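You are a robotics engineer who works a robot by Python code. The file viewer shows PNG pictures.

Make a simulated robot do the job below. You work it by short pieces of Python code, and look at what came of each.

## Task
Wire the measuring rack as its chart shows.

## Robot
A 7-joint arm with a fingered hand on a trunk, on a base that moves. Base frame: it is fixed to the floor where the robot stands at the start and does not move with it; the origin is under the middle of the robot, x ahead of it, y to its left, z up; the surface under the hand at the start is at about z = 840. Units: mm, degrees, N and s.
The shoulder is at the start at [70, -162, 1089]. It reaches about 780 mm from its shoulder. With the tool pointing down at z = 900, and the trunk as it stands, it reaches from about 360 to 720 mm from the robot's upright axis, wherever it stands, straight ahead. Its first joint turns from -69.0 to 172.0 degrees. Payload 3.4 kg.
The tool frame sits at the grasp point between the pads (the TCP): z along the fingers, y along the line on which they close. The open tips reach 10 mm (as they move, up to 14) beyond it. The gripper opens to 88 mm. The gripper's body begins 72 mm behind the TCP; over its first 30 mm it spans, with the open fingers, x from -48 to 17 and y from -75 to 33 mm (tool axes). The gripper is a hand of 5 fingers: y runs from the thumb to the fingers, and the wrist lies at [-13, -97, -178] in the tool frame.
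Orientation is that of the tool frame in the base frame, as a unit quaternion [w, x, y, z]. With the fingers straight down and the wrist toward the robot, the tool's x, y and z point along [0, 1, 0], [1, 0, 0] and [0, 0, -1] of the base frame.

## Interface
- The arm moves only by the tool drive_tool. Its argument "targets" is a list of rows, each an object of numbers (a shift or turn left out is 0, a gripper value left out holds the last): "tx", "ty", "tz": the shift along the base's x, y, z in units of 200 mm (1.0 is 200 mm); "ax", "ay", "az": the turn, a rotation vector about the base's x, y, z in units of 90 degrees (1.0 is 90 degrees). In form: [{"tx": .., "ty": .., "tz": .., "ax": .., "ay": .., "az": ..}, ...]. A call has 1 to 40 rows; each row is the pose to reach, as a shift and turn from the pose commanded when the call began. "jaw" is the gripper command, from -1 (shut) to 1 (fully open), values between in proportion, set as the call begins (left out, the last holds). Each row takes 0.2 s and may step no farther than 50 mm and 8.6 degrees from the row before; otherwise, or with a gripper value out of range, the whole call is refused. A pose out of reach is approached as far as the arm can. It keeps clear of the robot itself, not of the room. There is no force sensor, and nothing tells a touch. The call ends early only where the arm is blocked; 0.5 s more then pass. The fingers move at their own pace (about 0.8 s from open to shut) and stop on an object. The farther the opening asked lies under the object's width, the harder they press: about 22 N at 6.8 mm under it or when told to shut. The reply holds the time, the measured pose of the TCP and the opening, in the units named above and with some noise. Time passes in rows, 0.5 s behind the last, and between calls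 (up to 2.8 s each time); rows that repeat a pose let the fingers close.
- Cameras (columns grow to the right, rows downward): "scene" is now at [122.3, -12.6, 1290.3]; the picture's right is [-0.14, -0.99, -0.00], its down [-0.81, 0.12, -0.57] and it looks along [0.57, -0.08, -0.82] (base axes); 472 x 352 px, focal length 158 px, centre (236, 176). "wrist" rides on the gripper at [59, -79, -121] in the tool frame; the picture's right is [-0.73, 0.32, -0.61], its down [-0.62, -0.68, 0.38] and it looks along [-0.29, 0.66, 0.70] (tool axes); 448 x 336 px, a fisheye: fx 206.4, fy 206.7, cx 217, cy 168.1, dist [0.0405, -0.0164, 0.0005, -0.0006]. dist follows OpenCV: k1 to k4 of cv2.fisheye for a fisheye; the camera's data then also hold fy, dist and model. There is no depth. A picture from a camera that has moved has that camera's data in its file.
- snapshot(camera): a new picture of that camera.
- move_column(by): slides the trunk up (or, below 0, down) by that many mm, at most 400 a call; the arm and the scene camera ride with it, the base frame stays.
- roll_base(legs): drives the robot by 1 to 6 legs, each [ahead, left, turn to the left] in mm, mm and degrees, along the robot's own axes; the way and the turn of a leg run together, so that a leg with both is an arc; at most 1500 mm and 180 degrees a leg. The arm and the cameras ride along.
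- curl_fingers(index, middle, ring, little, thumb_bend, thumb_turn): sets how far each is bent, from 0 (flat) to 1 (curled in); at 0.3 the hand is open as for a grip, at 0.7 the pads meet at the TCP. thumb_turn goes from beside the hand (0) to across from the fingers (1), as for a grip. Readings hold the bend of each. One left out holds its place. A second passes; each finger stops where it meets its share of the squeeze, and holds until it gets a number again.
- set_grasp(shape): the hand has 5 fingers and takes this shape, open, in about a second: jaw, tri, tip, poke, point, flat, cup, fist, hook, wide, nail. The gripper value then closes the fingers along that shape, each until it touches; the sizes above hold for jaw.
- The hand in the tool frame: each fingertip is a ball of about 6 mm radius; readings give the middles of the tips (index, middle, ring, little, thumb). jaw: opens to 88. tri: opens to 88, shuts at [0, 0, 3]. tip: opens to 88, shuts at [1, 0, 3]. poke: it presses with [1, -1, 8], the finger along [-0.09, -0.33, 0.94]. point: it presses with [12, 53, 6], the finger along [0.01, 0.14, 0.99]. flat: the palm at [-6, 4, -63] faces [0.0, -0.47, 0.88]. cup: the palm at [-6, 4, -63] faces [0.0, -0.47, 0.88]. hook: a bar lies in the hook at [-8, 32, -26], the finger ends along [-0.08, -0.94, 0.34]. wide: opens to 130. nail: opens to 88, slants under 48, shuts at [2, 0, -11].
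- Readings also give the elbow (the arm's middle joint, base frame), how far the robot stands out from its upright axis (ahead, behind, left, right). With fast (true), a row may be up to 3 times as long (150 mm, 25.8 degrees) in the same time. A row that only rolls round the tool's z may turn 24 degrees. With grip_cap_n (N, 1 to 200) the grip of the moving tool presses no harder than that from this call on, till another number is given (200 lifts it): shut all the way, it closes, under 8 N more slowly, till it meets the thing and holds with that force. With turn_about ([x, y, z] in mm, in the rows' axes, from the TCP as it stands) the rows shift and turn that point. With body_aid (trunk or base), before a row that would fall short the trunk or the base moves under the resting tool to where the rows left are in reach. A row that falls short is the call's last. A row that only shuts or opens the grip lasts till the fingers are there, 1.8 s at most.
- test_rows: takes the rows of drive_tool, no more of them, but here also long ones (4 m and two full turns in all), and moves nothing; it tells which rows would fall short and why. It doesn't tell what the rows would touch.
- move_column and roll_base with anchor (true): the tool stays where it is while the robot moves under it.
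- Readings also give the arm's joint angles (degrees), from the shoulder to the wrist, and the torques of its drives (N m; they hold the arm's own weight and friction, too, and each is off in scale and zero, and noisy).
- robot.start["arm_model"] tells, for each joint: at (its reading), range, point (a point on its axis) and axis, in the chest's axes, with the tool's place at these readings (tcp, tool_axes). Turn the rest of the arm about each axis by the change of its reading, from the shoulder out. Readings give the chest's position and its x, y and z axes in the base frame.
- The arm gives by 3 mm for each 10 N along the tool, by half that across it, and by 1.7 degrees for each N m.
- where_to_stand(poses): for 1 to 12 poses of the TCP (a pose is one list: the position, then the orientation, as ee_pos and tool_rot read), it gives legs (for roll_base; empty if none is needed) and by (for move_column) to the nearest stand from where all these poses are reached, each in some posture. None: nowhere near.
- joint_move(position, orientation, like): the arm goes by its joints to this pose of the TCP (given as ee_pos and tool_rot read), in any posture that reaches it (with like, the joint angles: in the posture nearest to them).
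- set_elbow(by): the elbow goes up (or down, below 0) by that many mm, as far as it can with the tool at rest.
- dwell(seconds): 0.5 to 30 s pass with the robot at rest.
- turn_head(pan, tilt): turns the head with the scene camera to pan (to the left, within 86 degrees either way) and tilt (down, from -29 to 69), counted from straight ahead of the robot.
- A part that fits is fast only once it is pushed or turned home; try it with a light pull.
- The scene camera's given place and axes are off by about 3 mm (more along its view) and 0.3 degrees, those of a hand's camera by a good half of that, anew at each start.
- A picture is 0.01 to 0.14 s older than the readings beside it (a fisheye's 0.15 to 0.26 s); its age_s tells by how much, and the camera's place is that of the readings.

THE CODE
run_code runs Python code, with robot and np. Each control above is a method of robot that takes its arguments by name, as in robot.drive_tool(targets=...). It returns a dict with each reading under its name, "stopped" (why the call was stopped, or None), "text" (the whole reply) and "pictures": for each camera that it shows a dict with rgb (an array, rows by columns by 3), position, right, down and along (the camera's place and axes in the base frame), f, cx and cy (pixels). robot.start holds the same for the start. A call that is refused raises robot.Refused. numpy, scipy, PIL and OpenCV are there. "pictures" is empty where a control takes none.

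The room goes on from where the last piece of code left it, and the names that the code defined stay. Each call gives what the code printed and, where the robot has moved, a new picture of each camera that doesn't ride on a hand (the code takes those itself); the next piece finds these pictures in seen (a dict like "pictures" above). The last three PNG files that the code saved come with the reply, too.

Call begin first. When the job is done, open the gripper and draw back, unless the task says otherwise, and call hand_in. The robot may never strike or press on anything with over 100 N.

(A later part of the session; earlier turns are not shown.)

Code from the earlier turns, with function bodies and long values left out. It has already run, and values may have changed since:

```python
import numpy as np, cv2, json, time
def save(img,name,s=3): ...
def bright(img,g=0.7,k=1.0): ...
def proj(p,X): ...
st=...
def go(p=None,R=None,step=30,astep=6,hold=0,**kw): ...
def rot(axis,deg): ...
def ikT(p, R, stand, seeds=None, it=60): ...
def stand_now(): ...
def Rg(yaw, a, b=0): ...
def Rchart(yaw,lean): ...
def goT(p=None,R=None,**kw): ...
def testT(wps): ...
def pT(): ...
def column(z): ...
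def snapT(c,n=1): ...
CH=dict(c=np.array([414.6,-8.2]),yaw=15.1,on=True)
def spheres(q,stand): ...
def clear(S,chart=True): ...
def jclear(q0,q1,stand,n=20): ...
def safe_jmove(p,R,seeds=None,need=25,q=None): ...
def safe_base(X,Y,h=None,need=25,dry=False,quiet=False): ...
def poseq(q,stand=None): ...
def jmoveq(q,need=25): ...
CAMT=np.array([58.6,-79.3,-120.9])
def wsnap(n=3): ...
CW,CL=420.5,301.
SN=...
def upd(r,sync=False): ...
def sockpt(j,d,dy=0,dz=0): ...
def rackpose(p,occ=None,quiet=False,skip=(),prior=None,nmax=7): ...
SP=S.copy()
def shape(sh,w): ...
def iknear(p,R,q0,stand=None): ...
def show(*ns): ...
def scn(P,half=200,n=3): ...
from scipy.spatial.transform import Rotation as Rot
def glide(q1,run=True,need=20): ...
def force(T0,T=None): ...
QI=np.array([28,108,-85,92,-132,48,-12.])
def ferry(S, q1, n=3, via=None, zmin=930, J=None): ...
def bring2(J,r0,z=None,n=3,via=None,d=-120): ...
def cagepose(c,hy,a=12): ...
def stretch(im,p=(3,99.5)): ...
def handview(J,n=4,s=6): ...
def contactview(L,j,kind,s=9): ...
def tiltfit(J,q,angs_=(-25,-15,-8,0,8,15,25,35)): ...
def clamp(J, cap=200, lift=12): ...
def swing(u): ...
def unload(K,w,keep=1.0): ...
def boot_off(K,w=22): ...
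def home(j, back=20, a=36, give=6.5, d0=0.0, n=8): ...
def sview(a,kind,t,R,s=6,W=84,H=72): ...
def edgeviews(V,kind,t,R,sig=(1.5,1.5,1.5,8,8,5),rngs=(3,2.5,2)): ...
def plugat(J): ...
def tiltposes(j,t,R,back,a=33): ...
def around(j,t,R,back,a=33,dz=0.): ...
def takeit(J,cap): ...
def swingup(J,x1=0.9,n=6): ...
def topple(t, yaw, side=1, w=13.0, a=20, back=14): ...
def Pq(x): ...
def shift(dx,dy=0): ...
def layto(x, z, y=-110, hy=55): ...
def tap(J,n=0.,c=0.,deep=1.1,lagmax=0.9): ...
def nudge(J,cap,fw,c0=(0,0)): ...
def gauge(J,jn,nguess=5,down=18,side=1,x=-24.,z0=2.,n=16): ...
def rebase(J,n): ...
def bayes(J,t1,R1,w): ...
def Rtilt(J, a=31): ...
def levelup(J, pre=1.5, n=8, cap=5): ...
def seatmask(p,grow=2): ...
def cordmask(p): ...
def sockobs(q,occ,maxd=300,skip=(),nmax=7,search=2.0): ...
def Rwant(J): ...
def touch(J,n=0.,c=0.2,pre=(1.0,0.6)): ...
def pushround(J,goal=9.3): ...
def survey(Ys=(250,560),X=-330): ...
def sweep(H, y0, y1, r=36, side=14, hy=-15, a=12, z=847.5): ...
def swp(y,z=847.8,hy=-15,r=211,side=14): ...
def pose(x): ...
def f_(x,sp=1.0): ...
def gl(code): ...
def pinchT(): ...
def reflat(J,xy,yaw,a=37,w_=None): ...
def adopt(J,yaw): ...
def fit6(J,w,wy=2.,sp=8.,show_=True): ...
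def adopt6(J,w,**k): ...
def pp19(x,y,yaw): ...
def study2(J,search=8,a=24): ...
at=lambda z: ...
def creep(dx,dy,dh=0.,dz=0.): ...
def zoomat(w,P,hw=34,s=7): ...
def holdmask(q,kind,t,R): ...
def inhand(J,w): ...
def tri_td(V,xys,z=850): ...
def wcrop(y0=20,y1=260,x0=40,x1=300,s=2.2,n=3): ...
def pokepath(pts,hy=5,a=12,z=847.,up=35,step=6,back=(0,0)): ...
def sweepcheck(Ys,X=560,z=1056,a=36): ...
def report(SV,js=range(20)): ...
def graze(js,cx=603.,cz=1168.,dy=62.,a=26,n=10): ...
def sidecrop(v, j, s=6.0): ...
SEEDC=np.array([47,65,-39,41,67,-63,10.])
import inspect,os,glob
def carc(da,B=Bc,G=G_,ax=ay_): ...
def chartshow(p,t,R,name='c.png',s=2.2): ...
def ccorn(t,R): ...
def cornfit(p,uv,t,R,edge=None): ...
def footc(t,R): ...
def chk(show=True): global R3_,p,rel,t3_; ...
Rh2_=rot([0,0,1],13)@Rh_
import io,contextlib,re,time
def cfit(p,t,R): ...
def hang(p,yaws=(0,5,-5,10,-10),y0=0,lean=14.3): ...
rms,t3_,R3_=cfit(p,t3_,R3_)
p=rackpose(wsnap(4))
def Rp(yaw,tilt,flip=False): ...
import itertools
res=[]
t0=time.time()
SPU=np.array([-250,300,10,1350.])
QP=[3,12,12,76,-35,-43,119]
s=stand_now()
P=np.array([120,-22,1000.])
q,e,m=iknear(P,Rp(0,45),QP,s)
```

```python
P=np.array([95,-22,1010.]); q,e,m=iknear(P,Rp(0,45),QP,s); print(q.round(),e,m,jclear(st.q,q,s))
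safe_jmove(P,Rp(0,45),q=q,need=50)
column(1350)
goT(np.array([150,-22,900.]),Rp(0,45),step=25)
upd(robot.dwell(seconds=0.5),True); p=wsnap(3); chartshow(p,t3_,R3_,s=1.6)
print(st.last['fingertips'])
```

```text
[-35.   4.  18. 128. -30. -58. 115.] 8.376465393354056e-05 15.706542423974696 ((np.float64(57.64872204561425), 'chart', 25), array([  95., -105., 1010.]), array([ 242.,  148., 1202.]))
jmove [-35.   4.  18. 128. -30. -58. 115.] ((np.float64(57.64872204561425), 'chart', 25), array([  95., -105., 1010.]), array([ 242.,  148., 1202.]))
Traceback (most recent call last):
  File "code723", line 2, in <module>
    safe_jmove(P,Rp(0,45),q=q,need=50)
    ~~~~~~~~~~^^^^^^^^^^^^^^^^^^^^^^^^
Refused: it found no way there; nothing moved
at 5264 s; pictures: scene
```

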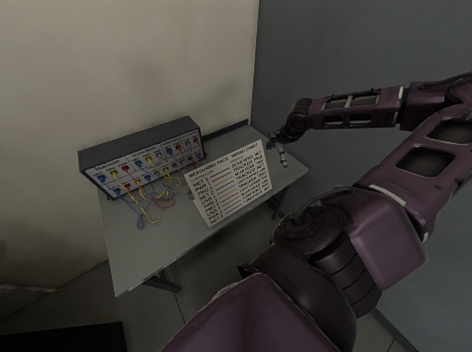

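```python
show('glide','testT','jmoveq')
try:
    print(testT([(np.array([130,-60,1050.]),Rp(0,45)),(np.array([160,-22,870.]),Rp(0,45)),(np.array([420,-10,862.]),Rp(12,45))]))
except Exception as e: print(e)
```

```text
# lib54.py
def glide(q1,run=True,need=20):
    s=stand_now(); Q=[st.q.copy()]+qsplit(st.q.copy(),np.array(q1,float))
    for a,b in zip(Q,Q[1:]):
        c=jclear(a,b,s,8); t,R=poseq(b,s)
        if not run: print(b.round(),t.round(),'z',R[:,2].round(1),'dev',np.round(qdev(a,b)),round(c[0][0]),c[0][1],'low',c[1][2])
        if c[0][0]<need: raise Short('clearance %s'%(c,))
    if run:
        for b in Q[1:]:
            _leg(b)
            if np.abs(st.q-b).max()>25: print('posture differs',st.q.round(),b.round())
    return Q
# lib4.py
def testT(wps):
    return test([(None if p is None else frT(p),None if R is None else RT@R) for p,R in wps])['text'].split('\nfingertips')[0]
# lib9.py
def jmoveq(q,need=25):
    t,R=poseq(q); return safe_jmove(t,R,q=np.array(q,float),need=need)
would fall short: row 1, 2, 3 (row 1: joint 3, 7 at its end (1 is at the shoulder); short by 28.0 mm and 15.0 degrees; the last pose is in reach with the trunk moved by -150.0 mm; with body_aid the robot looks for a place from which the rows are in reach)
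at 5264 s; pictures: scene
```

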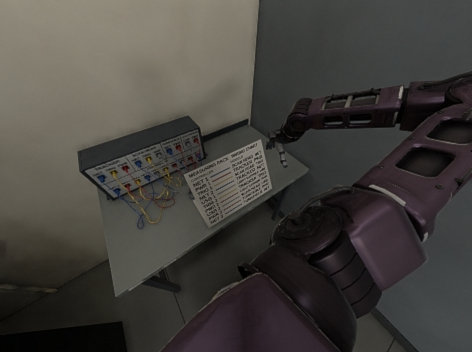

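```python
res=[]; t0=time.time()
for flip in [False,True]:
 for tilt in [35,50,65]:
  for S in itertools.product([-400,-280,-160],[-150,0,150,300,450],[-30,10,50],[1100,1250,1380]):
    S=np.array(S,float)
    sh=S[:2]+(rot([0,0,1],S[2])@[70,-162,0])[:2]
    d0=np.linalg.norm(np.r_[sh-[425,-5],S[3]-872-60])
    if d0>830 or d0<500: continue
    for seed in [QI,st.q,QP]:
        q,e,m=iknear(np.array([300,-15,872.]),Rp(6,tilt,flip),np.array(seed,float),S)
        if e>1 or m<10: continue
        ms=[m]; q2s=[q[1]]
        for P,y in [((165,-22,872),0),((425,-5,872),13)]:
            q2,e2,m2=iknear(np.array(P,float),Rp(y,tilt,flip),q,S); ms.append(m2 if e2<1 else -1); q2s.append(q2[1])
        res.append((round(min(ms)),round(min(q2s)),flip,tilt,S.tolist(),q.round().tolist()))
res.sort(key=lambda r:-r[0])
for r in [r for r in res if r[1]>20][:25]: print(r)
print(time.time()-t0)
```

```text
(37, 24, True, 35, [-160.0, -150.0, 50.0, 1380.0], [-14.0, 37.0, -30.0, 93.0, -57.0, -27.0, 30.0])
(37, 26, True, 50, [-160.0, 0.0, 10.0, 1380.0], [37.0, 42.0, -91.0, 87.0, -26.0, -11.0, 27.0])
(32, 34, True, 50, [-160.0, 150.0, 10.0, 1380.0], [14.0, 55.0, -58.0, 81.0, -38.0, 14.0, 26.0])
(31, 35, True, 35, [-160.0, 150.0, 10.0, 1380.0], [2.0, 50.0, -45.0, 78.0, -5.0, 18.0, -24.0])
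(31, 51, True, 65, [-160.0, -150.0, 50.0, 1380.0], [18.0, 60.0, -70.0, 96.0, -12.0, -23.0, 40.0])
(30, 25, True, 35, [-160.0, 0.0, 10.0, 1380.0], [31.0, 41.0, -90.0, 84.0, -73.0, -22.0, 59.0])
(30, 30, True, 50, [-160.0, 150.0, 10.0, 1380.0], [3.0, 49.0, -38.0, 81.0, -67.0, 23.0, 45.0])
(29, 24, True, 35, [-160.0, 0.0, 10.0, 1380.0], [26.0, 41.0, -82.0, 84.0, -73.0, -18.0, 56.0])
(29, 62, True, 35, [-160.0, 300.0, 10.0, 1250.0], [27.0, 84.0, -81.0, 87.0, 29.0, 36.0, -35.0])
(27, 41, True, 50, [-160.0, -150.0, 50.0, 1380.0], [1.0, 52.0, -52.0, 97.0, -33.0, -31.0, 37.0])
(27, 53, True, 65, [-160.0, -150.0, 50.0, 1380.0], [28.0, 61.0, -84.0, 96.0, -21.0, -24.0, 54.0])
(26, 55, True, 65, [-160.0, 0.0, 50.0, 1380.0], [-32.0, 64.0, -23.0, 97.0, -55.0, -5.0, 70.0])
(25, 22, True, 35, [-280.0, 0.0, 10.0, 1250.0], [50.0, 46.0, -85.0, 90.0, -5.0, -10.0, 4.0])
(24, 21, False, 50, [-160.0, 450.0, 10.0, 1250.0], [-19.0, 33.0, 27.0, 99.0, 2.0, -54.0, 102.0])
(23, 59, True, 50, [-160.0, 300.0, 10.0, 1250.0], [25.0, 84.0, -70.0, 88.0, -6.0, 32.0, 9.0])
(23, 59, True, 50, [-160.0, 300.0, 10.0, 1250.0], [24.0, 84.0, -69.0, 88.0, -7.0, 32.0, 9.0])
(22, 34, True, 35, [-160.0, 150.0, 10.0, 1380.0], [36.0, 56.0, -103.0, 78.0, -112.0, -32.0, 106.0])
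(19, 25, False, 65, [-160.0, 450.0, 10.0, 1380.0], [-5.0, 31.0, 15.0, 70.0, -7.0, -47.0, 99.0])
(19, 41, True, 50, [-160.0, 0.0, 50.0, 1380.0], [-37.0, 55.0, -17.0, 97.0, -75.0, -15.0, 71.0])
(18, 58, True, 35, [-280.0, -150.0, 50.0, 1250.0], [5.0, 66.0, -42.0, 104.0, -24.0, -30.0, 27.0])
(18, 79, True, 35, [-160.0, 300.0, 10.0, 1100.0], [52.0, 104.0, -86.0, 108.0, 2.0, 30.0, 2.0])
(18, 78, True, 35, [-160.0, 300.0, 10.0, 1100.0], [47.0, 104.0, -82.0, 108.0, 5.0, 30.0, -1.0])
(18, 56, True, 65, [-280.0, -150.0, 50.0, 1250.0], [41.0, 74.0, -73.0, 96.0, 56.0, -18.0, -17.0])
(18, 57, True, 65, [-280.0, -150.0, 50.0, 1250.0], [56.0, 75.0, -92.0, 96.0, 50.0, -14.0, -7.0])
(17, 57, True, 35, [-160.0, 150.0, 10.0, 1250.0], [40.0, 75.0, -92.0, 109.0, -94.0, -16.0, 87.0])
23.36232900619507
at 5264 s; pictures: none, as the robot has not moved
```

```python
SPU=np.array([-160,300,10,1250.]); QP=np.array([25,84,-70,88,-6,32,9.])
RPp=lambda yaw: Rp(yaw+2.8,50,True)
q=QP
for P,y in [((425,-5,853),13),((300,-15,853),6),((195,-22,853),0),((150,-22,880),0),((140,-22,920),0)]:
    q,e,m=iknear(np.array(P,float),RPp(y),q,SPU); CH['on']=P[0]<200
    print(P,q.round(),round(e,1),round(m),{k:round(v.min()) for k,v in clear(spheres(q,SPU)[0]).items()})
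CH['on']=True
print(poseq(q)[0].round(), jclear(st.q,q,stand_now()))
Q=glide(q,run=False,need=0)
```

```text
(425, -5, 853) [ 47.  53. -68.  35. -33.  65.  19.] 0.0 16 {'table': 3, 'rack': 199, 'back': 399, 'right': 416, 'left': 783}
(300, -15, 853) [ 18.  80. -62.  82. -11.  36.  10.] 0.0 45 {'table': 3, 'rack': 324, 'back': 524, 'right': 398, 'left': 783}
(195, -22, 853) [ -2.  93. -66. 101.  39.  32. -39.] 0.0 43 {'table': 3, 'rack': 428, 'back': 628, 'right': 384, 'left': 783, 'chart': -2}
(150, -22, 880) [ -5. 101. -73. 110.  51.  38. -53.] 0.0 34 {'table': 32, 'rack': 473, 'back': 673, 'right': 386, 'left': 783, 'chart': 34}
(140, -22, 920) [ -5. 109. -75. 117.  54.  41. -55.] 0.0 27 {'table': 73, 'rack': 483, 'back': 683, 'right': 394, 'left': 783, 'chart': 62}
[  49.  -33. 1068.] ((np.float64(161.59928752929707), 'chart', 21), array([  49., -105., 1067.]), array([ 128.,  -33., 1202.]))
[ -5. 109. -75. 117.  54.  41. -55.] [  49.  -33. 1068.] z [ 0.6  0.  -0.8] dev [51. -5.] 162 chart low 1067.0
at 5264 s; pictures: none, as the robot has not moved
```

```python
jmoveq(q,need=50)
safe_base(*SPU[:3])
column(1250)
goT(np.array([150,-22,885.]),RPp(0),step=20)
upd(robot.dwell(seconds=0.5),True); p=wsnap(3); chartshow(p,t3_,R3_,s=1.6)
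save(scn([330,0,900],330),'s.png',1)
print(st.last['fingertips'])
```

```text
jmove [ -5. 109. -75. 117.  54.  41. -55.] ((np.float64(161.59928752929707), 'chart', 21), array([  49., -105., 1067.]), array([ 128.,  -33., 1202.]))
t 5266.0 posT [  47.8  -32.3 1068.8] err [-1.1  0.6  0.4] rerr [ 0.2 -0.3  0.1] q [ -3 109 -77 117  53  40 -55] elb [ -94 -151 1471] w 130.0 chz 1398.4
base [-166.1  299.4    9.5]
t 5267.6 posT [ 137.3  -26.8 1067.5] err [0. 0. 0.] rerr [0. 0. 0.] q [ -3 109 -76 117  53  40 -55] elb [  -9 -144 1472] w 130.0 chz 1398.2
t 5269.8 posT [134.7 -26.8 920.8] err [0. 0. 0.] rerr [0. 0. 0.] q [ -3 109 -76 117  53  40 -55] elb [  -8 -141 1326] w 130.0 chz 1252.6
t 5270.7 posT [151.2 -21.8 884. ] err [ 0.6  0.1 -0.5] rerr [ 0.1 -0.  -0. ] q [ -3 101 -73 111  50  36 -53] elb [  -4 -152 1283] w 130.0 chz 1252.7
[[4.6, 70.4, -12.5], [-10.5, 70.9, -12.3], [-23.4, 70.6, -15.4], [-39.4, 64.7, -31.0], [-0.2, -72.0, -13.1]]
at 5271 s; pictures: scene, c.png, s.png
```

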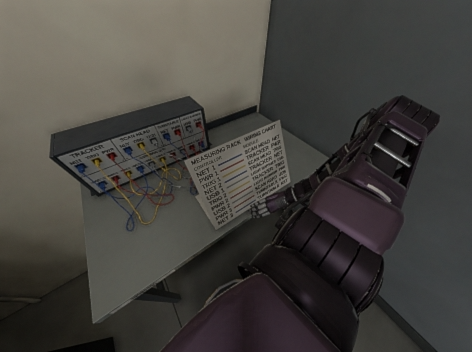

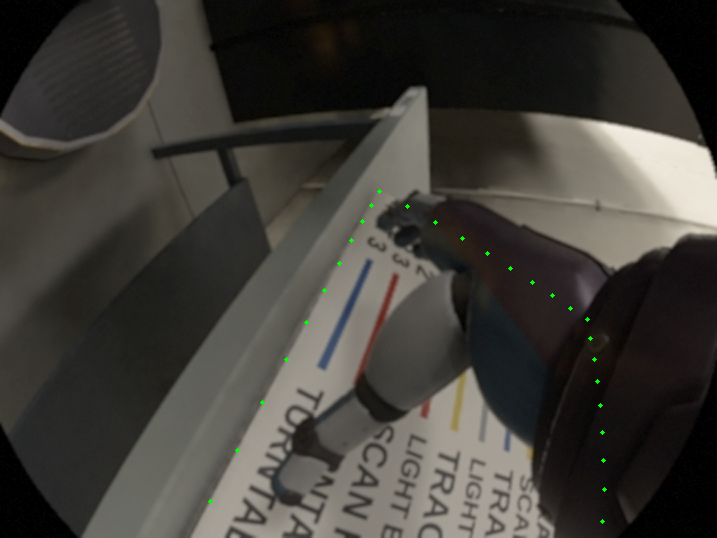

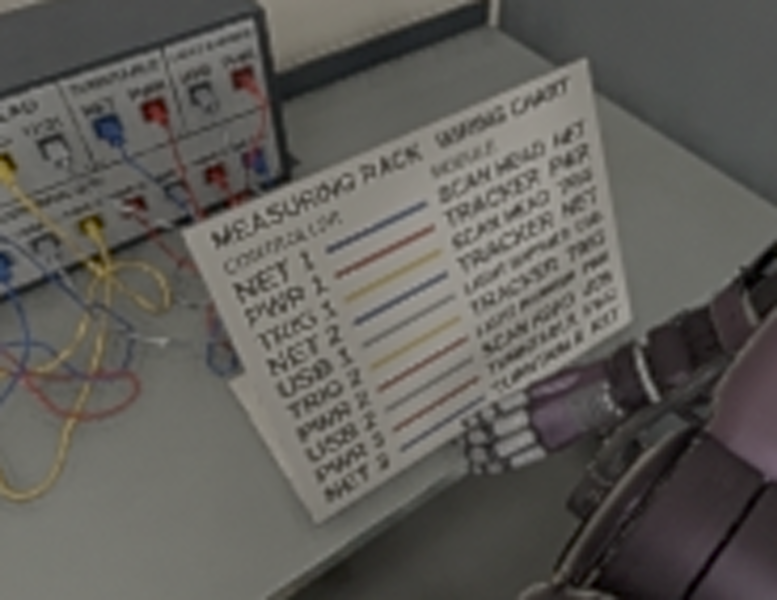

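```python
def sfit(t,R,name='s.png'):
    sc=snapT('scene',3); rms,t,R=cfit(sc,t,R); c=ccorn(t,R)
    print('rms',rms,'front',c[1:3].mean(0).round(1),'ypr',Rot.from_matrix(R).as_euler('ZYX',degrees=True).round(1),'foot rear',footc(t,R).round().tolist())
    k=3.2; im=cv2.resize(bright(sc['rgb']),None,fx=k,fy=k,interpolation=cv2.INTER_CUBIC)
    for q in proj(sc,c): cv2.circle(im,(int((q[0]+.5)*k),int((q[1]+.5)*k)),3,(0,255,0),-1)
    u=(proj(sc,np.array([[470,100,930.]]))[0]*k).astype(int); x0=max(0,u[0]-430); y0=max(0,u[1]-320)
    save(im[y0:y0+640,x0:x0+860],name,1)
    return t,R
t3_,R3_=sfit(t3_,R3_)
goT(np.array([182,-22,857.]),RPp(0),step=10,quiet=True)
T1_=np.array(st.last['joint torques'])
goT(np.array([240,-21,856.]),RPp(2),step=5,free=False)
upd(robot.dwell(seconds=0.5),True)
print(np.array(st.last['joint torques'])-T1_,st.last['fingertips'])
t3_,R3_=sfit(t3_+[44,0,0],R3_)
p=wsnap(2); chartshow(p,t3_,R3_,s=1.4)
```

```text
rms 0.061 front [186.7 -23.8 848.2] ypr [-0.8 29.9 -0. ] foot rear [[380.0, 184.0, 848.0], [374.0, -237.0, 848.0]]
t 5275.2 posT [238.4 -20.4 857.2] err [-1.6  0.6  1.2] rerr [-0.1 -0.4  0.2] q [  1  89 -57  96  15  28 -15] elb [   0 -152 1223] w 129.9 chz 1252.7
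[ 0.95  0.31  0.76 -0.57  0.2  -0.4   0.03] [[4.6, 70.4, -12.5], [-9.5, 71.5, -10.6], [-22.9, 71.3, -14.0], [-39.4, 64.7, -31.0], [0.1, -70.5, -13.6]]
rms 0.115 front [228.9 -23.7 849.1] ypr [ 3.2 29.6  0.2] foot rear [[407.0, 197.0, 851.0], [430.0, -223.0, 849.0]]
at 5276 s; pictures: scene, s.png, c.png
```

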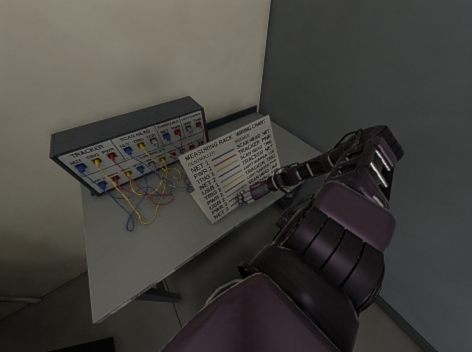

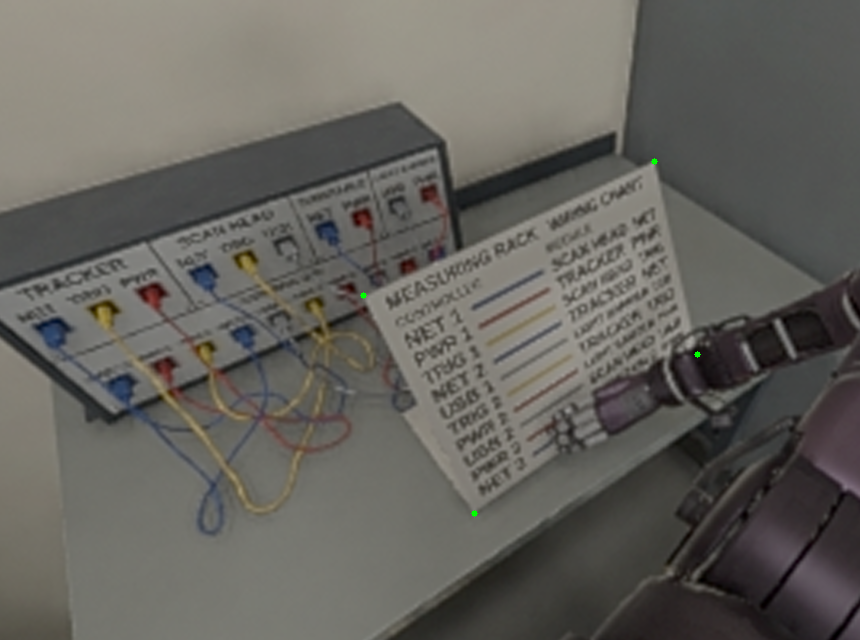

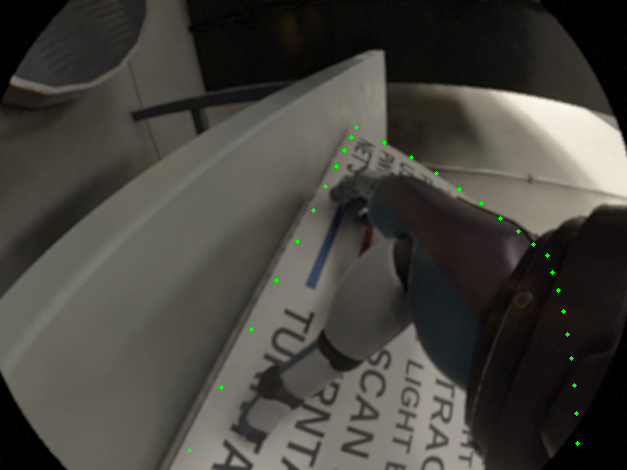

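```python
goT(np.array([305,-16,856.]),RPp(8),step=5,free=False)
upd(robot.dwell(seconds=0.5),True)
print(np.array(st.last['joint torques'])-T1_,st.last['fingertips'])
b=ccorn(t3_,R3_)[1:3].mean(0); Rn=rot([0,0,1],9)@rot([0,1,0],30); tn=b+[65,4,0]+Rn@[0,0,CL]
t3_,R3_=sfit(tn,Rn)
p=wsnap(2); chartshow(p,t3_,R3_,s=1.4)
```

```text
t 5278.8 posT [305.6 -18.7 856.8] err [ 0.6 -2.7  0.8] rerr [-0.2  0.4 -0.3] q [ 18  78 -58  80 -20  38  16] elb [  24 -133 1171] w 130.0 chz 1252.7
[ 1.66  0.04  1.63 -0.23  0.32 -0.58  0.03] [[4.6, 70.4, -12.5], [-9.5, 71.5, -10.6], [-22.9, 71.3, -14.0], [-39.4, 64.7, -31.0], [-0.6, -71.4, -12.5]]
rms 0.13 front [297.5 -23.  848.5] ypr [ 7.9 29.8 -0.1] foot rear [[456.0, 212.0, 849.0], [515.0, -205.0, 849.0]]
at 5279 s; pictures: scene, s.png, c.png
```

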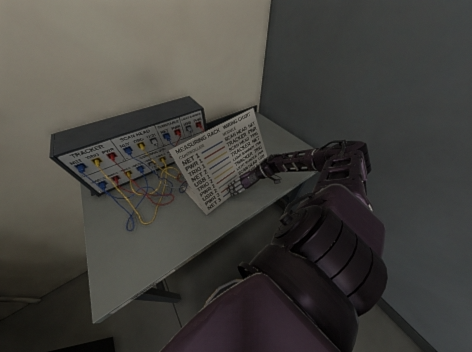

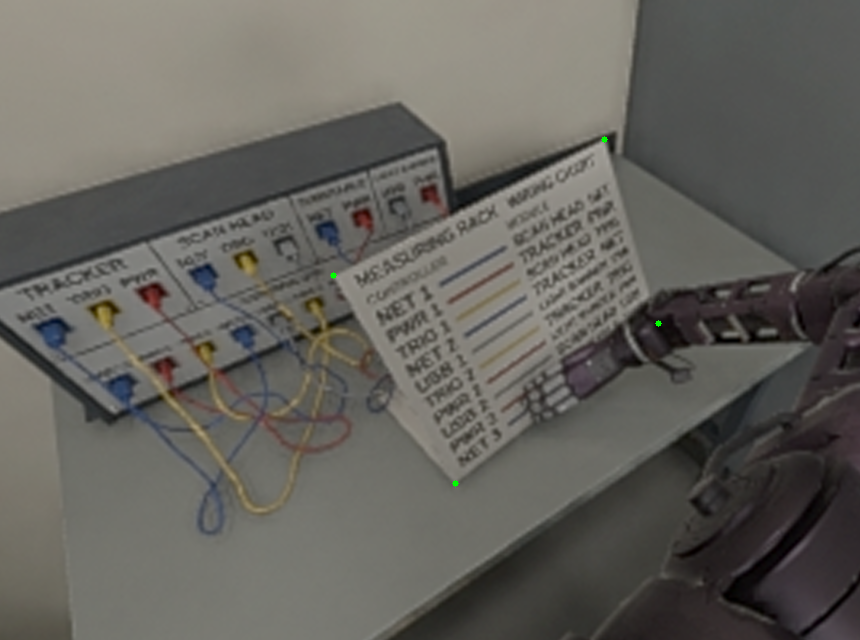

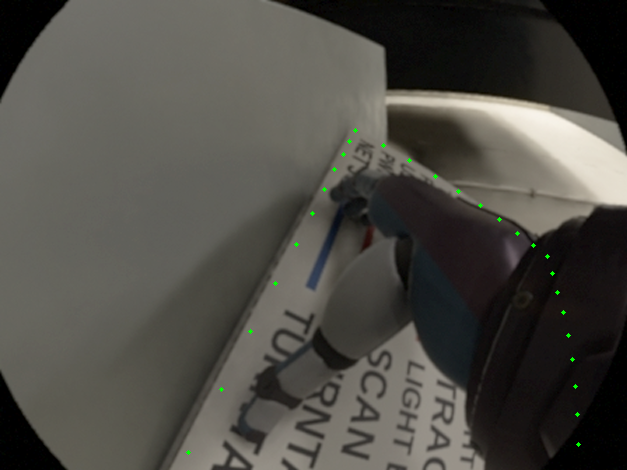

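```python
goT(np.array([360,-7,856.]),RPp(11),step=5,free=False)
upd(robot.dwell(seconds=0.5),True)
print(np.array(st.last['joint torques'])-T1_,st.last['fingertips'])
b=ccorn(t3_,R3_)[1:3].mean(0); Rn=rot([0,0,1],11)@rot([0,1,0],30); tn=b+[55,10,0]+Rn@[0,0,CL]
t3_,R3_=sfit(tn,Rn)
p=wsnap(2); chartshow(p,t3_,R3_,s=1.4)
```

```text
t 5282.3 posT [360.6  -5.2 856.5] err [0.6 1.8 0.5] rerr [0.2 0.3 0.2] q [ 32  68 -61  66 -32  49  24] elb [  62 -107 1139] w 129.5 chz 1252.7
[ 3.69 -1.37  1.5   0.03  0.36 -0.75  0.1 ] [[4.6, 70.4, -12.5], [-9.5, 71.5, -10.6], [-24.1, 72.4, -13.5], [-39.4, 64.7, -31.0], [-0.6, -71.4, -12.5]]
rms 0.13 front [353.  -11.1 848.9] ypr [11.8 29.6  0.1] foot rear [[496.0, 233.0, 851.0], [582.0, -178.0, 850.0]]
at 5283 s; pictures: scene, s.png, c.png
```

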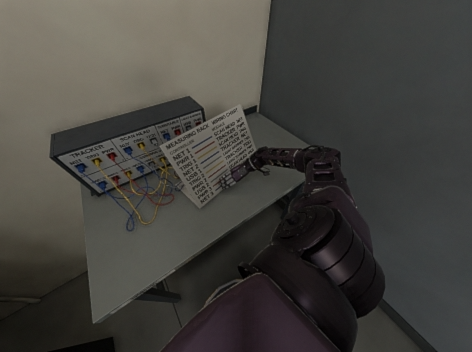

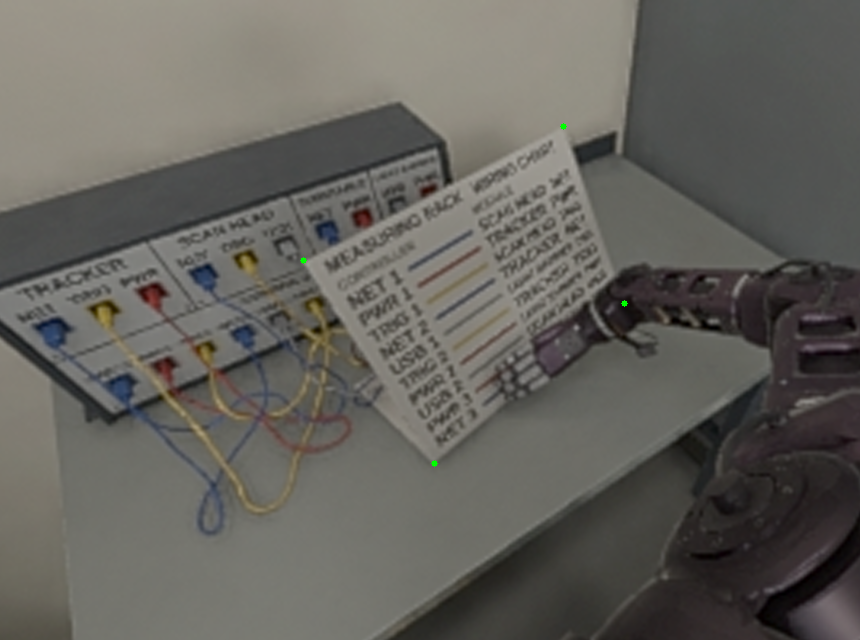

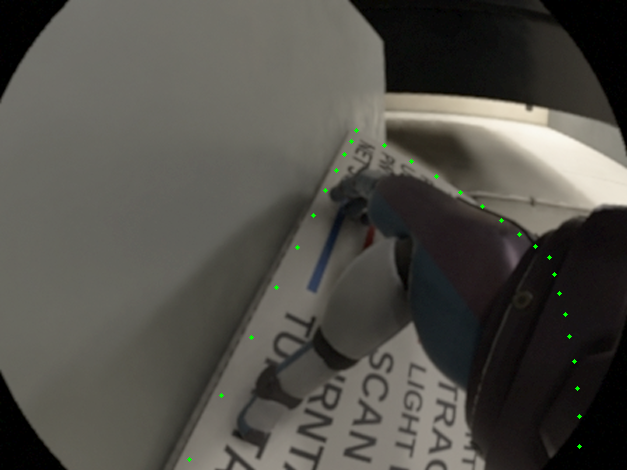

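```python
goT(np.array([388,-4,856.]),RPp(12),step=4,free=False)
upd(robot.dwell(seconds=0.5),True)
Ta=np.array(st.last['joint torques']); print(st.last['fingertips'])
goT(np.array([378,-6,857.]),RPp(12),step=4,free=False)
upd(robot.dwell(seconds=0.5),True); print('force',force(Ta).round(1))
goT(np.array([300,-20,900.]),RPp(8),step=20)
b=ccorn(t3_,R3_)[1:3].mean(0); Rn=rot([0,0,1],12.5)@rot([0,1,0],30); tn=b+[28,3,0]+Rn@[0,0,CL]
t3_,R3_=sfit(tn,Rn)
```

```text
t 5284.6 posT [387.7  -3.4 854. ] err [-0.3  0.6 -2. ] rerr [ 0.2 -0.2 -0.1] q [ 37  62 -61  56 -35  54  24] elb [  85  -95 1128] w 130.0 chz 1252.7
[[4.6, 70.4, -12.5], [-8.7, 71.7, -10.4], [-23.2, 72.5, -13.9], [-39.4, 64.7, -31.0], [0.1, -70.9, -13.7]]
t 5286.1 posT [380.   -5.9 858.5] err [2.  0.1 1.5] rerr [-0.1  0.1 -0. ] q [ 36  65 -61  60 -35  53  25] elb [  77  -98 1134] w 129.9 chz 1251.1
force [-1.8 -0.2  1.8]
t 5288.1 posT [299.1 -20.7 899.1] err [-0.4 -0.3 -0.4] rerr [-0.3  0.1  0.1] q [ 20  86 -59  89 -18  37  19] elb [  13 -144 1208] w 129.9 chz 1251.1
rms 0.063 front [380.7 -10.5 849. ] ypr [12.6 30.  -0. ] foot rear [[520.0, 236.0, 849.0], [612.0, -174.0, 849.0]]
at 5288 s; pictures: scene, s.png
```

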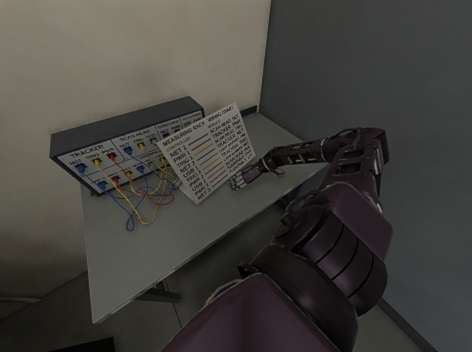

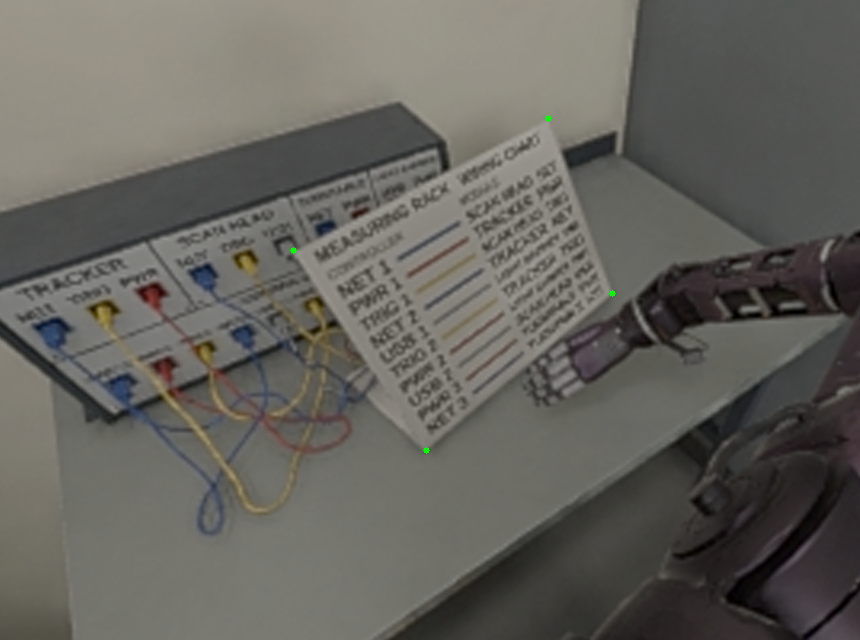

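```python
goT(np.array([378,-6,857.]),RPp(12.5),step=15,quiet=True)
goT(np.array([413,-2,857.]),RPp(13),step=4,free=False)
upd(robot.dwell(seconds=0.5),True)
Ta=np.array(st.last['joint torques']); print(st.last['fingertips'])
goT(np.array([403,-4,858.]),RPp(13),step=4,free=False)
upd(robot.dwell(seconds=0.5),True); print('force',force(Ta).round(1))
goT(np.array([290,-20,920.]),RPp(8),step=20)
b=ccorn(t3_,R3_)[1:3].mean(0); Rn=rot([0,0,1],13.5)@rot([0,1,0],30); tn=b+[25,2,0]+Rn@[0,0,CL]
t3_,R3_=sfit(tn,Rn)
```

```text
t 5292.5 posT [412.6  -1.7 856. ] err [-0.4  0.3 -1. ] rerr [ 0.1 -0.   0.1] q [ 42  57 -61  45 -40  61  24] elb [ 109  -64 1120] w 129.9 chz 1251.2
[[4.6, 70.4, -12.5], [-9.1, 70.8, -10.8], [-23.1, 72.2, -14.3], [-39.4, 64.7, -31.0], [-0.9, -71.0, -12.6]]
t 5294.1 posT [403.5  -3.  858.1] err [0.5 1.  0.1] rerr [-0.3  0.2  0.1] q [ 40  59 -61  50 -39  59  25] elb [  99  -78 1125] w 129.6 chz 1251.2
force [-2.  -0.4  1.3]
t 5296.5 posT [288.3 -22.2 918.9] err [-0.8 -1.1 -0.6] rerr [-0.1 -0.1 -0.1] q [ 17  91 -58  93 -14  36  16] elb [   3 -149 1236] w 129.6 chz 1251.1
rms 0.062 front [403.5  -7.5 849. ] ypr [14.1 29.9  0. ] foot rear [[537.0, 243.0, 849.0], [639.0, -165.0, 849.0]]
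at 5296 s; pictures: scene, s.png
```

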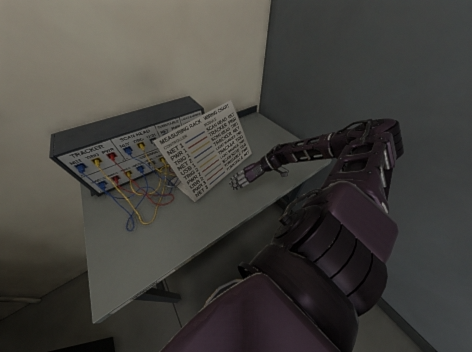

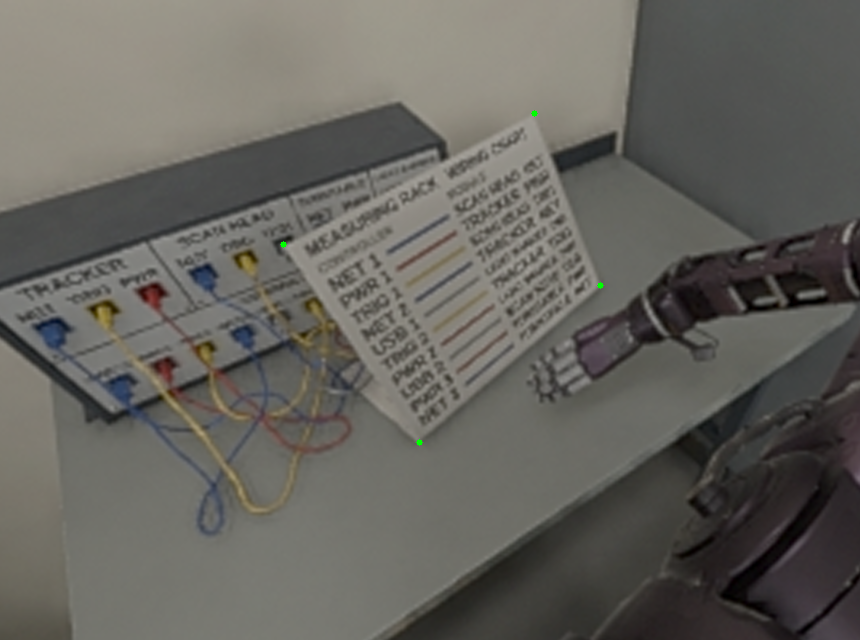

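```python
CH.update(c=np.array([403.5,-7.5]),yaw=14.1,on=True)
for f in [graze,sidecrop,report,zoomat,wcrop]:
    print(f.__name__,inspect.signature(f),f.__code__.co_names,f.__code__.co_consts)
show('sockpt','crop')
print(np.array([sockpt(i) for i in range(20)]).round() if True else 0)
```

```text
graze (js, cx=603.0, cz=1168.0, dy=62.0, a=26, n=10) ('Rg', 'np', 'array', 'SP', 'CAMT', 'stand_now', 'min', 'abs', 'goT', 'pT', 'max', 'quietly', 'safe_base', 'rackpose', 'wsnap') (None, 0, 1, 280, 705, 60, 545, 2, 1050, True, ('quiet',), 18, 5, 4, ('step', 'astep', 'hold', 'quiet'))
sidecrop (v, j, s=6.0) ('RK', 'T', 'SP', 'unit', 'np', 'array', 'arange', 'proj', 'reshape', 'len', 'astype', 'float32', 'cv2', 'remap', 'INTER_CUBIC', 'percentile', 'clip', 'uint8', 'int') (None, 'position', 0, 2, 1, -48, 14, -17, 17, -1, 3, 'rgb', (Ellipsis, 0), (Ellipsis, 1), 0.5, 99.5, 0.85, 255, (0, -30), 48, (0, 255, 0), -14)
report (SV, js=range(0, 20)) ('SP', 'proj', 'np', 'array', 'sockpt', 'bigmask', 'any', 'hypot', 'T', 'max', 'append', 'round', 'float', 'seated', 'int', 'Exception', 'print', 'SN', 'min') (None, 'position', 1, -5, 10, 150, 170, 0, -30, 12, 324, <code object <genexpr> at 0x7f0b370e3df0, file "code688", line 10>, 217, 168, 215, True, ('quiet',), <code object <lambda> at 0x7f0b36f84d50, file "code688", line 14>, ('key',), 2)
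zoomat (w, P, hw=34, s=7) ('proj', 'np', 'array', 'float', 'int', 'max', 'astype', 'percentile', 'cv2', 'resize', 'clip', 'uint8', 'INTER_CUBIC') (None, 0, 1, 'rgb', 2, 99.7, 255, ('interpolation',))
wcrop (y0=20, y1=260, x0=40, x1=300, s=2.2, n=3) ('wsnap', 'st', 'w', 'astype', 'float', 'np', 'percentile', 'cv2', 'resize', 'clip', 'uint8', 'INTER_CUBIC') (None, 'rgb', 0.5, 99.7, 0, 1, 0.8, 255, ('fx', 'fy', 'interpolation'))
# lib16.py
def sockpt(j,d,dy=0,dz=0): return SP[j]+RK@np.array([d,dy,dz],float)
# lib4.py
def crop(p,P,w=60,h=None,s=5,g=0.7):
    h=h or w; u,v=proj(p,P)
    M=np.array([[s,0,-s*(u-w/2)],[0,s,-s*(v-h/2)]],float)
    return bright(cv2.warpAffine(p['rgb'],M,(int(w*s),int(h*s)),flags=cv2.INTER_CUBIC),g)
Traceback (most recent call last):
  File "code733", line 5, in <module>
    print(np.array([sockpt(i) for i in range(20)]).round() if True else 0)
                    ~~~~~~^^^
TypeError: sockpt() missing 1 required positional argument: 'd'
at 5296 s; pictures: none, as the robot has not moved
```

```python
show('Rg','seated'); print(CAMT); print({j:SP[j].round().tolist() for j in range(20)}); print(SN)
for a in [26,10,0,-10]:
    R=Rg(0,a,0); print(a,R.round(2).tolist(),'tcp-cam',(-R@CAMT).round(),'look',(R@np.array([-.29,.66,.7])).round(2))
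```

```text
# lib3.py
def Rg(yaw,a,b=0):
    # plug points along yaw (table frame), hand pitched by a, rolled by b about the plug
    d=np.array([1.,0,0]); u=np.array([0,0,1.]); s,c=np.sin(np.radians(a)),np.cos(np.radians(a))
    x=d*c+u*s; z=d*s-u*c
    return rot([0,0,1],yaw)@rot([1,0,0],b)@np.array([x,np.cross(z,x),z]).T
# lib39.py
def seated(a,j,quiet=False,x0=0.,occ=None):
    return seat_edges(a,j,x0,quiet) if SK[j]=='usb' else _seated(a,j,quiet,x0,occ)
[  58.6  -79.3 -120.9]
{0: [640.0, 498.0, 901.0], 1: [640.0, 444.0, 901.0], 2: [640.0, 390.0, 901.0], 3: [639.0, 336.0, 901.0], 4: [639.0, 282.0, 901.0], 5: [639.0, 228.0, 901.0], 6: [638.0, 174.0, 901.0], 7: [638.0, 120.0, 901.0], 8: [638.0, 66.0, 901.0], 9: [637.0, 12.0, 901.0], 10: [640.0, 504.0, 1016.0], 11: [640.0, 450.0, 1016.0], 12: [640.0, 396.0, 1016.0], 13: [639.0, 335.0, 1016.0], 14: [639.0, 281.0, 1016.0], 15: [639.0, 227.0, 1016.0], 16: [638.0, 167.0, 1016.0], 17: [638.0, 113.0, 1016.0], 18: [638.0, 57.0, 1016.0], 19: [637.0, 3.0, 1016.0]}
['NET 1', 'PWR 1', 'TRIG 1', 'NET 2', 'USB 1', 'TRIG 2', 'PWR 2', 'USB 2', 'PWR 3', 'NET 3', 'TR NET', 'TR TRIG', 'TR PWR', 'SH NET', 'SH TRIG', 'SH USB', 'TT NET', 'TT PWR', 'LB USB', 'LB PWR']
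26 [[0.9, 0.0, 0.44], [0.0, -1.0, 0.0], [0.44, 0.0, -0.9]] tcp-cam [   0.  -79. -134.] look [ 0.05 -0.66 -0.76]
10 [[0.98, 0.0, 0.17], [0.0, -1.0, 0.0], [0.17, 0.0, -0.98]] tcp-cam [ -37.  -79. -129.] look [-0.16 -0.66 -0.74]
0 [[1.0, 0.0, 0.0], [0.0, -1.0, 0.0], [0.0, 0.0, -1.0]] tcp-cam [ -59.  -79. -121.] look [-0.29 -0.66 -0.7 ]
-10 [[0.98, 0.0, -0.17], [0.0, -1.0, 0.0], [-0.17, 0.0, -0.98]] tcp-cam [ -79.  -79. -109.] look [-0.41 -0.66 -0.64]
at 5296 s; pictures: none, as the robot has not moved
```

```python
goT(np.array([270,-20,1000.]),RPp(8),step=25,quiet=True)
shape('jaw',30)
res=[]
for nm,R,Ps in [('g26',Rg(0,26,0),[(606,120,1138),(606,-20,1138)]),('ch',Rchart(0,15),[(655,140,1135),(655,0,1135)])]:
  for S in itertools.product([-160,-80,-10],[0,150,300,450,600],[-30,0,25,50],[1350,1440]):
    S=np.array(S,float)
    for seed in [QI,st.q,SEEDC]:
        q,e,m=iknear(np.array(Ps[0],float),R,np.array(seed,float),S)
        if e>1 or m<10: continue
        q2,e2,m2=iknear(np.array(Ps[1],float),R,q,S)
        if e2>1: continue
        c=min(min(v.min() for v in clear(spheres(x,S)[0]).values()) for x in (q,q2))
        res.append((round(min(m,m2)),round(c),nm,S.tolist(),q.round().tolist()))
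res.sort(key=lambda r:-r[0])
for r in res[:20]: print(r)
```

```text
(36, 36, 'g26', [-80.0, 450.0, 50.0, 1440.0], [-14.0, 104.0, -52.0, 74.0, -114.0, 40.0, -18.0])
(35, 31, 'ch', [-10.0, 300.0, 50.0, 1350.0], [18.0, 110.0, -51.0, 82.0, 103.0, -44.0, 32.0])
(34, 36, 'g26', [-10.0, 450.0, 50.0, 1440.0], [-7.0, 111.0, -68.0, 95.0, -130.0, 39.0, 7.0])
(32, 36, 'g26', [-80.0, 450.0, 50.0, 1350.0], [2.0, 115.0, -62.0, 81.0, -105.0, 44.0, -28.0])
(31, 36, 'g26', [-80.0, 450.0, 50.0, 1440.0], [28.0, 100.0, -79.0, 74.0, -121.0, 50.0, -25.0])
(31, 36, 'g26', [-10.0, 450.0, 50.0, 1440.0], [28.0, 109.0, -88.0, 95.0, -131.0, 50.0, -6.0])
(26, 36, 'g26', [-80.0, 450.0, 50.0, 1350.0], [27.0, 111.0, -71.0, 81.0, -114.0, 55.0, -34.0])
(26, 36, 'g26', [-10.0, 450.0, 50.0, 1350.0], [29.0, 121.0, -80.0, 101.0, -121.0, 53.0, -19.0])
(23, 36, 'g26', [-80.0, 450.0, 50.0, 1350.0], [15.0, 113.0, -66.0, 81.0, 70.0, -50.0, 149.0])
(23, 36, 'g26', [-10.0, 450.0, 50.0, 1350.0], [7.0, 124.0, -73.0, 101.0, -118.0, 41.0, -10.0])
(21, 31, 'ch', [-10.0, 300.0, 50.0, 1440.0], [4.0, 102.0, -48.0, 78.0, 99.0, -32.0, 36.0])
(19, 36, 'g26', [-10.0, 450.0, 25.0, 1350.0], [-36.0, 128.0, -13.0, 98.0, -112.0, 52.0, -13.0])
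(19, 31, 'ch', [-10.0, 150.0, 50.0, 1350.0], [-31.0, 128.0, -17.0, 88.0, 115.0, -31.0, 51.0])
(18, 36, 'g26', [-160.0, 300.0, 50.0, 1350.0], [-48.0, 120.0, -10.0, 64.0, -89.0, 55.0, -32.0])
(18, 36, 'g26', [-10.0, 600.0, 25.0, 1350.0], [32.0, 95.0, -50.0, 77.0, -128.0, 63.0, -55.0])
(18, 36, 'g26', [-10.0, 600.0, 25.0, 1350.0], [-5.0, 102.0, -25.0, 77.0, -121.0, 55.0, -48.0])
(18, 36, 'g26', [-10.0, 600.0, 25.0, 1350.0], [19.0, 96.0, -40.0, 77.0, 53.0, -61.0, 126.0])
(18, 31, 'ch', [-10.0, 300.0, 50.0, 1440.0], [-7.0, 104.0, -42.0, 78.0, 105.0, -28.0, 34.0])
(15, 31, 'ch', [-10.0, 150.0, 50.0, 1440.0], [28.0, 79.0, -38.0, 84.0, -117.0, 66.0, -124.0])
(15, 31, 'ch', [-10.0, 150.0, 50.0, 1440.0], [28.0, 79.0, -39.0, 84.0, 63.0, -66.0, 56.0])
at 5301 s; pictures: scene
```

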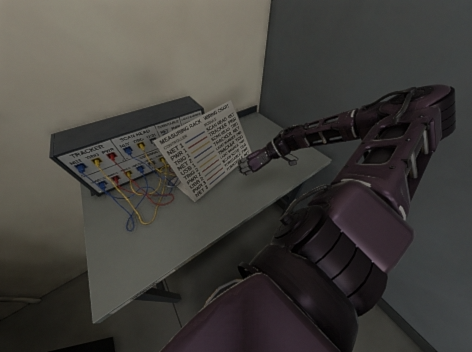

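```python
column(1440)
safe_base(-340,450,50)
Rv=Rg(0,26,0); s=stand_now()
q,e,m=iknear(np.array([346,120,1175.]),Rv,np.array([-14,104,-52,74,-114,40,-18.]),s); print(q.round(),e,m,jclear(st.q,q,s))
Q=glide(q,run=False,need=0)
```

```text
t 5303.4 posT [ 269.9  -18.7 1188.4] err [0. 0. 0.] rerr [0. 0. 0.] q [ 20 105 -58 106  -9  36  20] elb [ -24 -148 1496] w 31.4 chz 1436.4
base [-333.5  448.1   49.9]
t 5307.2 posT [ 203.1  486.  1188.9] err [0. 0. 0.] rerr [0. 0. 0.] q [ 20 105 -58 106  -9  37  20] elb [  65  199 1494] w 31.4 chz 1435.9
[ -13.  112.  -56.   82. -110.   38.  -16.] 0.001176086680965497 34.63149453273856 ((np.float64(169.38274845275572), 'chart', 25), array([ 201.,  120., 1119.]), array([ 346.,  486., 1190.]))
[  6. 113. -50.  93. -56.  54.  -2.] [ 266.  300. 1177.] z [ 0.4  0.3 -0.8] dev [16.  8.] 233 chart low 1168.0
[ -13.  112.  -56.   82. -110.   38.  -16.] [ 346.  120. 1175.] z [ 0.4 -0.  -0.9] dev [20. 11.] 172 chart low 1163.0
at 5307 s; pictures: scene
```

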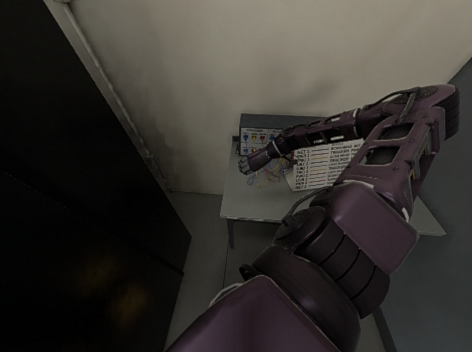

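```python
glide(q,need=50)
safe_base(-80,450,50)
print(pT(),st.q.round(),{k:round(v.min()) for k,v in clear(spheres(st.q,stand_now())[0]).items()})
goT(np.array([600,120,1140.]),Rv,step=15)
upd(robot.dwell(seconds=0.6),True); v1=rackpose(wsnap(10))
save(bright(v1['rgb']),'w.png',2)
```

```text
base [-82.4 450.2  49.4]
t 5312.9 posT [ 596.9  120.7 1174.8] err [0. 0. 0.] rerr [0. 0. 0.] q [ -12  113  -57   82 -110   38  -15] elb [ 333  236 1526] w 31.4 chz 1436.2
[ 596.93  120.73 1174.8 ] [ -12.  113.  -57.   82. -110.   38.  -15.] {'table': 328, 'rack': 83, 'back': 216, 'right': 674, 'left': 544, 'chart': 78}
t 5313.9 posT [ 600.1  117.7 1139.7] err [ 0.  -1.1 -0.1] rerr [-0.1  0.  -0.1] q [ -14  106  -53   78 -114   40  -15] elb [ 337  227 1496] w 31.4 chz 1437.0
rackpose [] [0. 0. 0. 0. 0. 0.] sd [0.55 0.55 0.55] chi None
at 5314 s; pictures: scene, w.png
```

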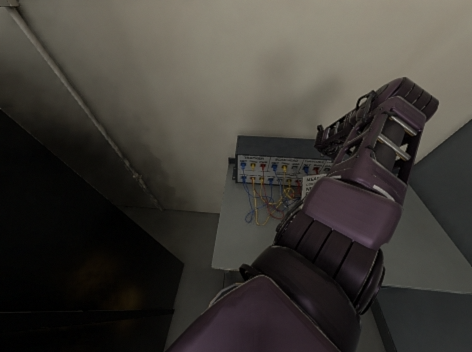

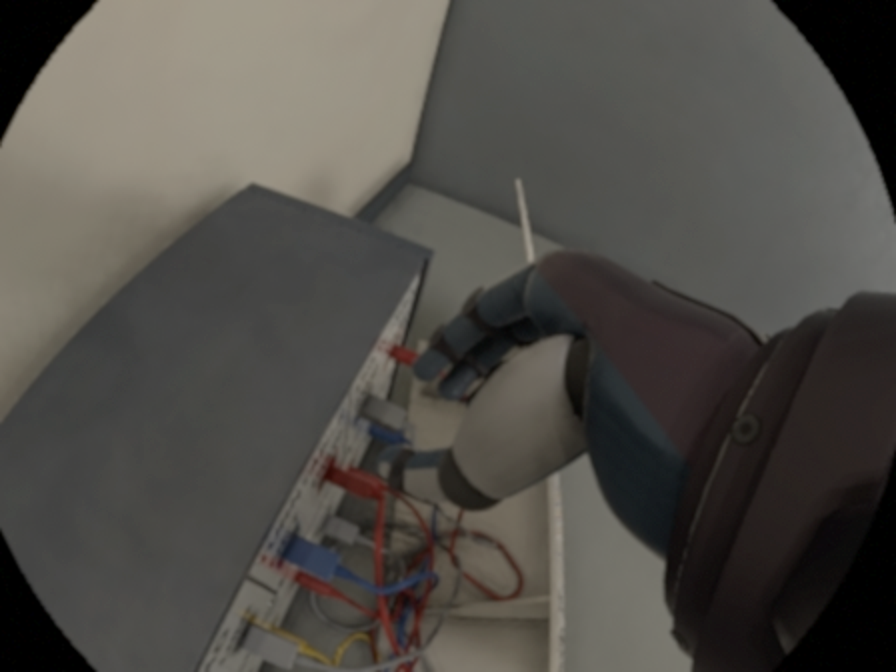

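```python
VS=[v1]
for P in [(585,230,1140),(590,20,1142)]:
    Pp=np.array(P,float); q,e,m=iknear(Pp,Rv,st.q,stand_now()); c={k:round(v.min()) for k,v in clear(spheres(q,stand_now())[0]).items()}; print(q.round(),round(e,1),round(m),c)
    if e<1 and min(c.values())>25:
        goT(Pp,Rv,step=18,quiet=True); upd(robot.dwell(seconds=0.6),True); VS.append(wsnap(10))
def tile(v,js,s=4.5):
    ims=[]
    for j in js:
        im=sidecrop(v,j,s).copy(); cv2.putText(im,SN[j],(3,14),cv2.FONT_HERSHEY_SIMPLEX,0.5,(255,255,0),1); ims.append(im)
    return np.hstack(ims) if ims[0].shape[0]>ims[0].shape[1] else np.vstack(ims)
for nm,js in [('u.png',[15,16,17,18,19]),('l.png',[5,6,7,8,9])]:
    T_=[tile(v,js) for v in VS]; print(T_[0].shape)
    save(np.hstack(T_) if T_[0].shape[0]>T_[0].shape[1] else np.vstack(T_),nm,1)
save(bright(VS[-1]['rgb']),'w.png',2)
```

```text
[ -17.  103.  -32.   92. -123.   64.   -7.] 0.0 17 {'table': 290, 'rack': 57, 'back': 225, 'right': 759, 'left': 544, 'chart': 46}
[-14. 103. -69.  62. -96.  21. -31.] 0.0 44 {'table': 292, 'rack': 55, 'back': 220, 'right': 575, 'left': 542, 'chart': 36}
code689:13: RuntimeWarning: invalid value encountered in divide
  im=cv2.remap(v['rgb'].astype(np.float32),uv[...,0],uv[...,1],cv2.INTER_CUBIC); lo,hi=np.percentile(im,[0.5,99.5]); im=(np.clip((im-lo)/(hi-lo),0,1)**0.85*255).astype(np.uint8)
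code689:13: RuntimeWarning: invalid value encountered in cast
  im=cv2.remap(v['rgb'].astype(np.float32),uv[...,0],uv[...,1],cv2.INTER_CUBIC); lo,hi=np.percentile(im,[0.5,99.5]); im=(np.clip((im-lo)/(hi-lo),0,1)**0.85*255).astype(np.uint8)
(765, 279, 3)
(765, 279, 3)
at 5320 s; pictures: scene, u.png, l.png, w.png
```

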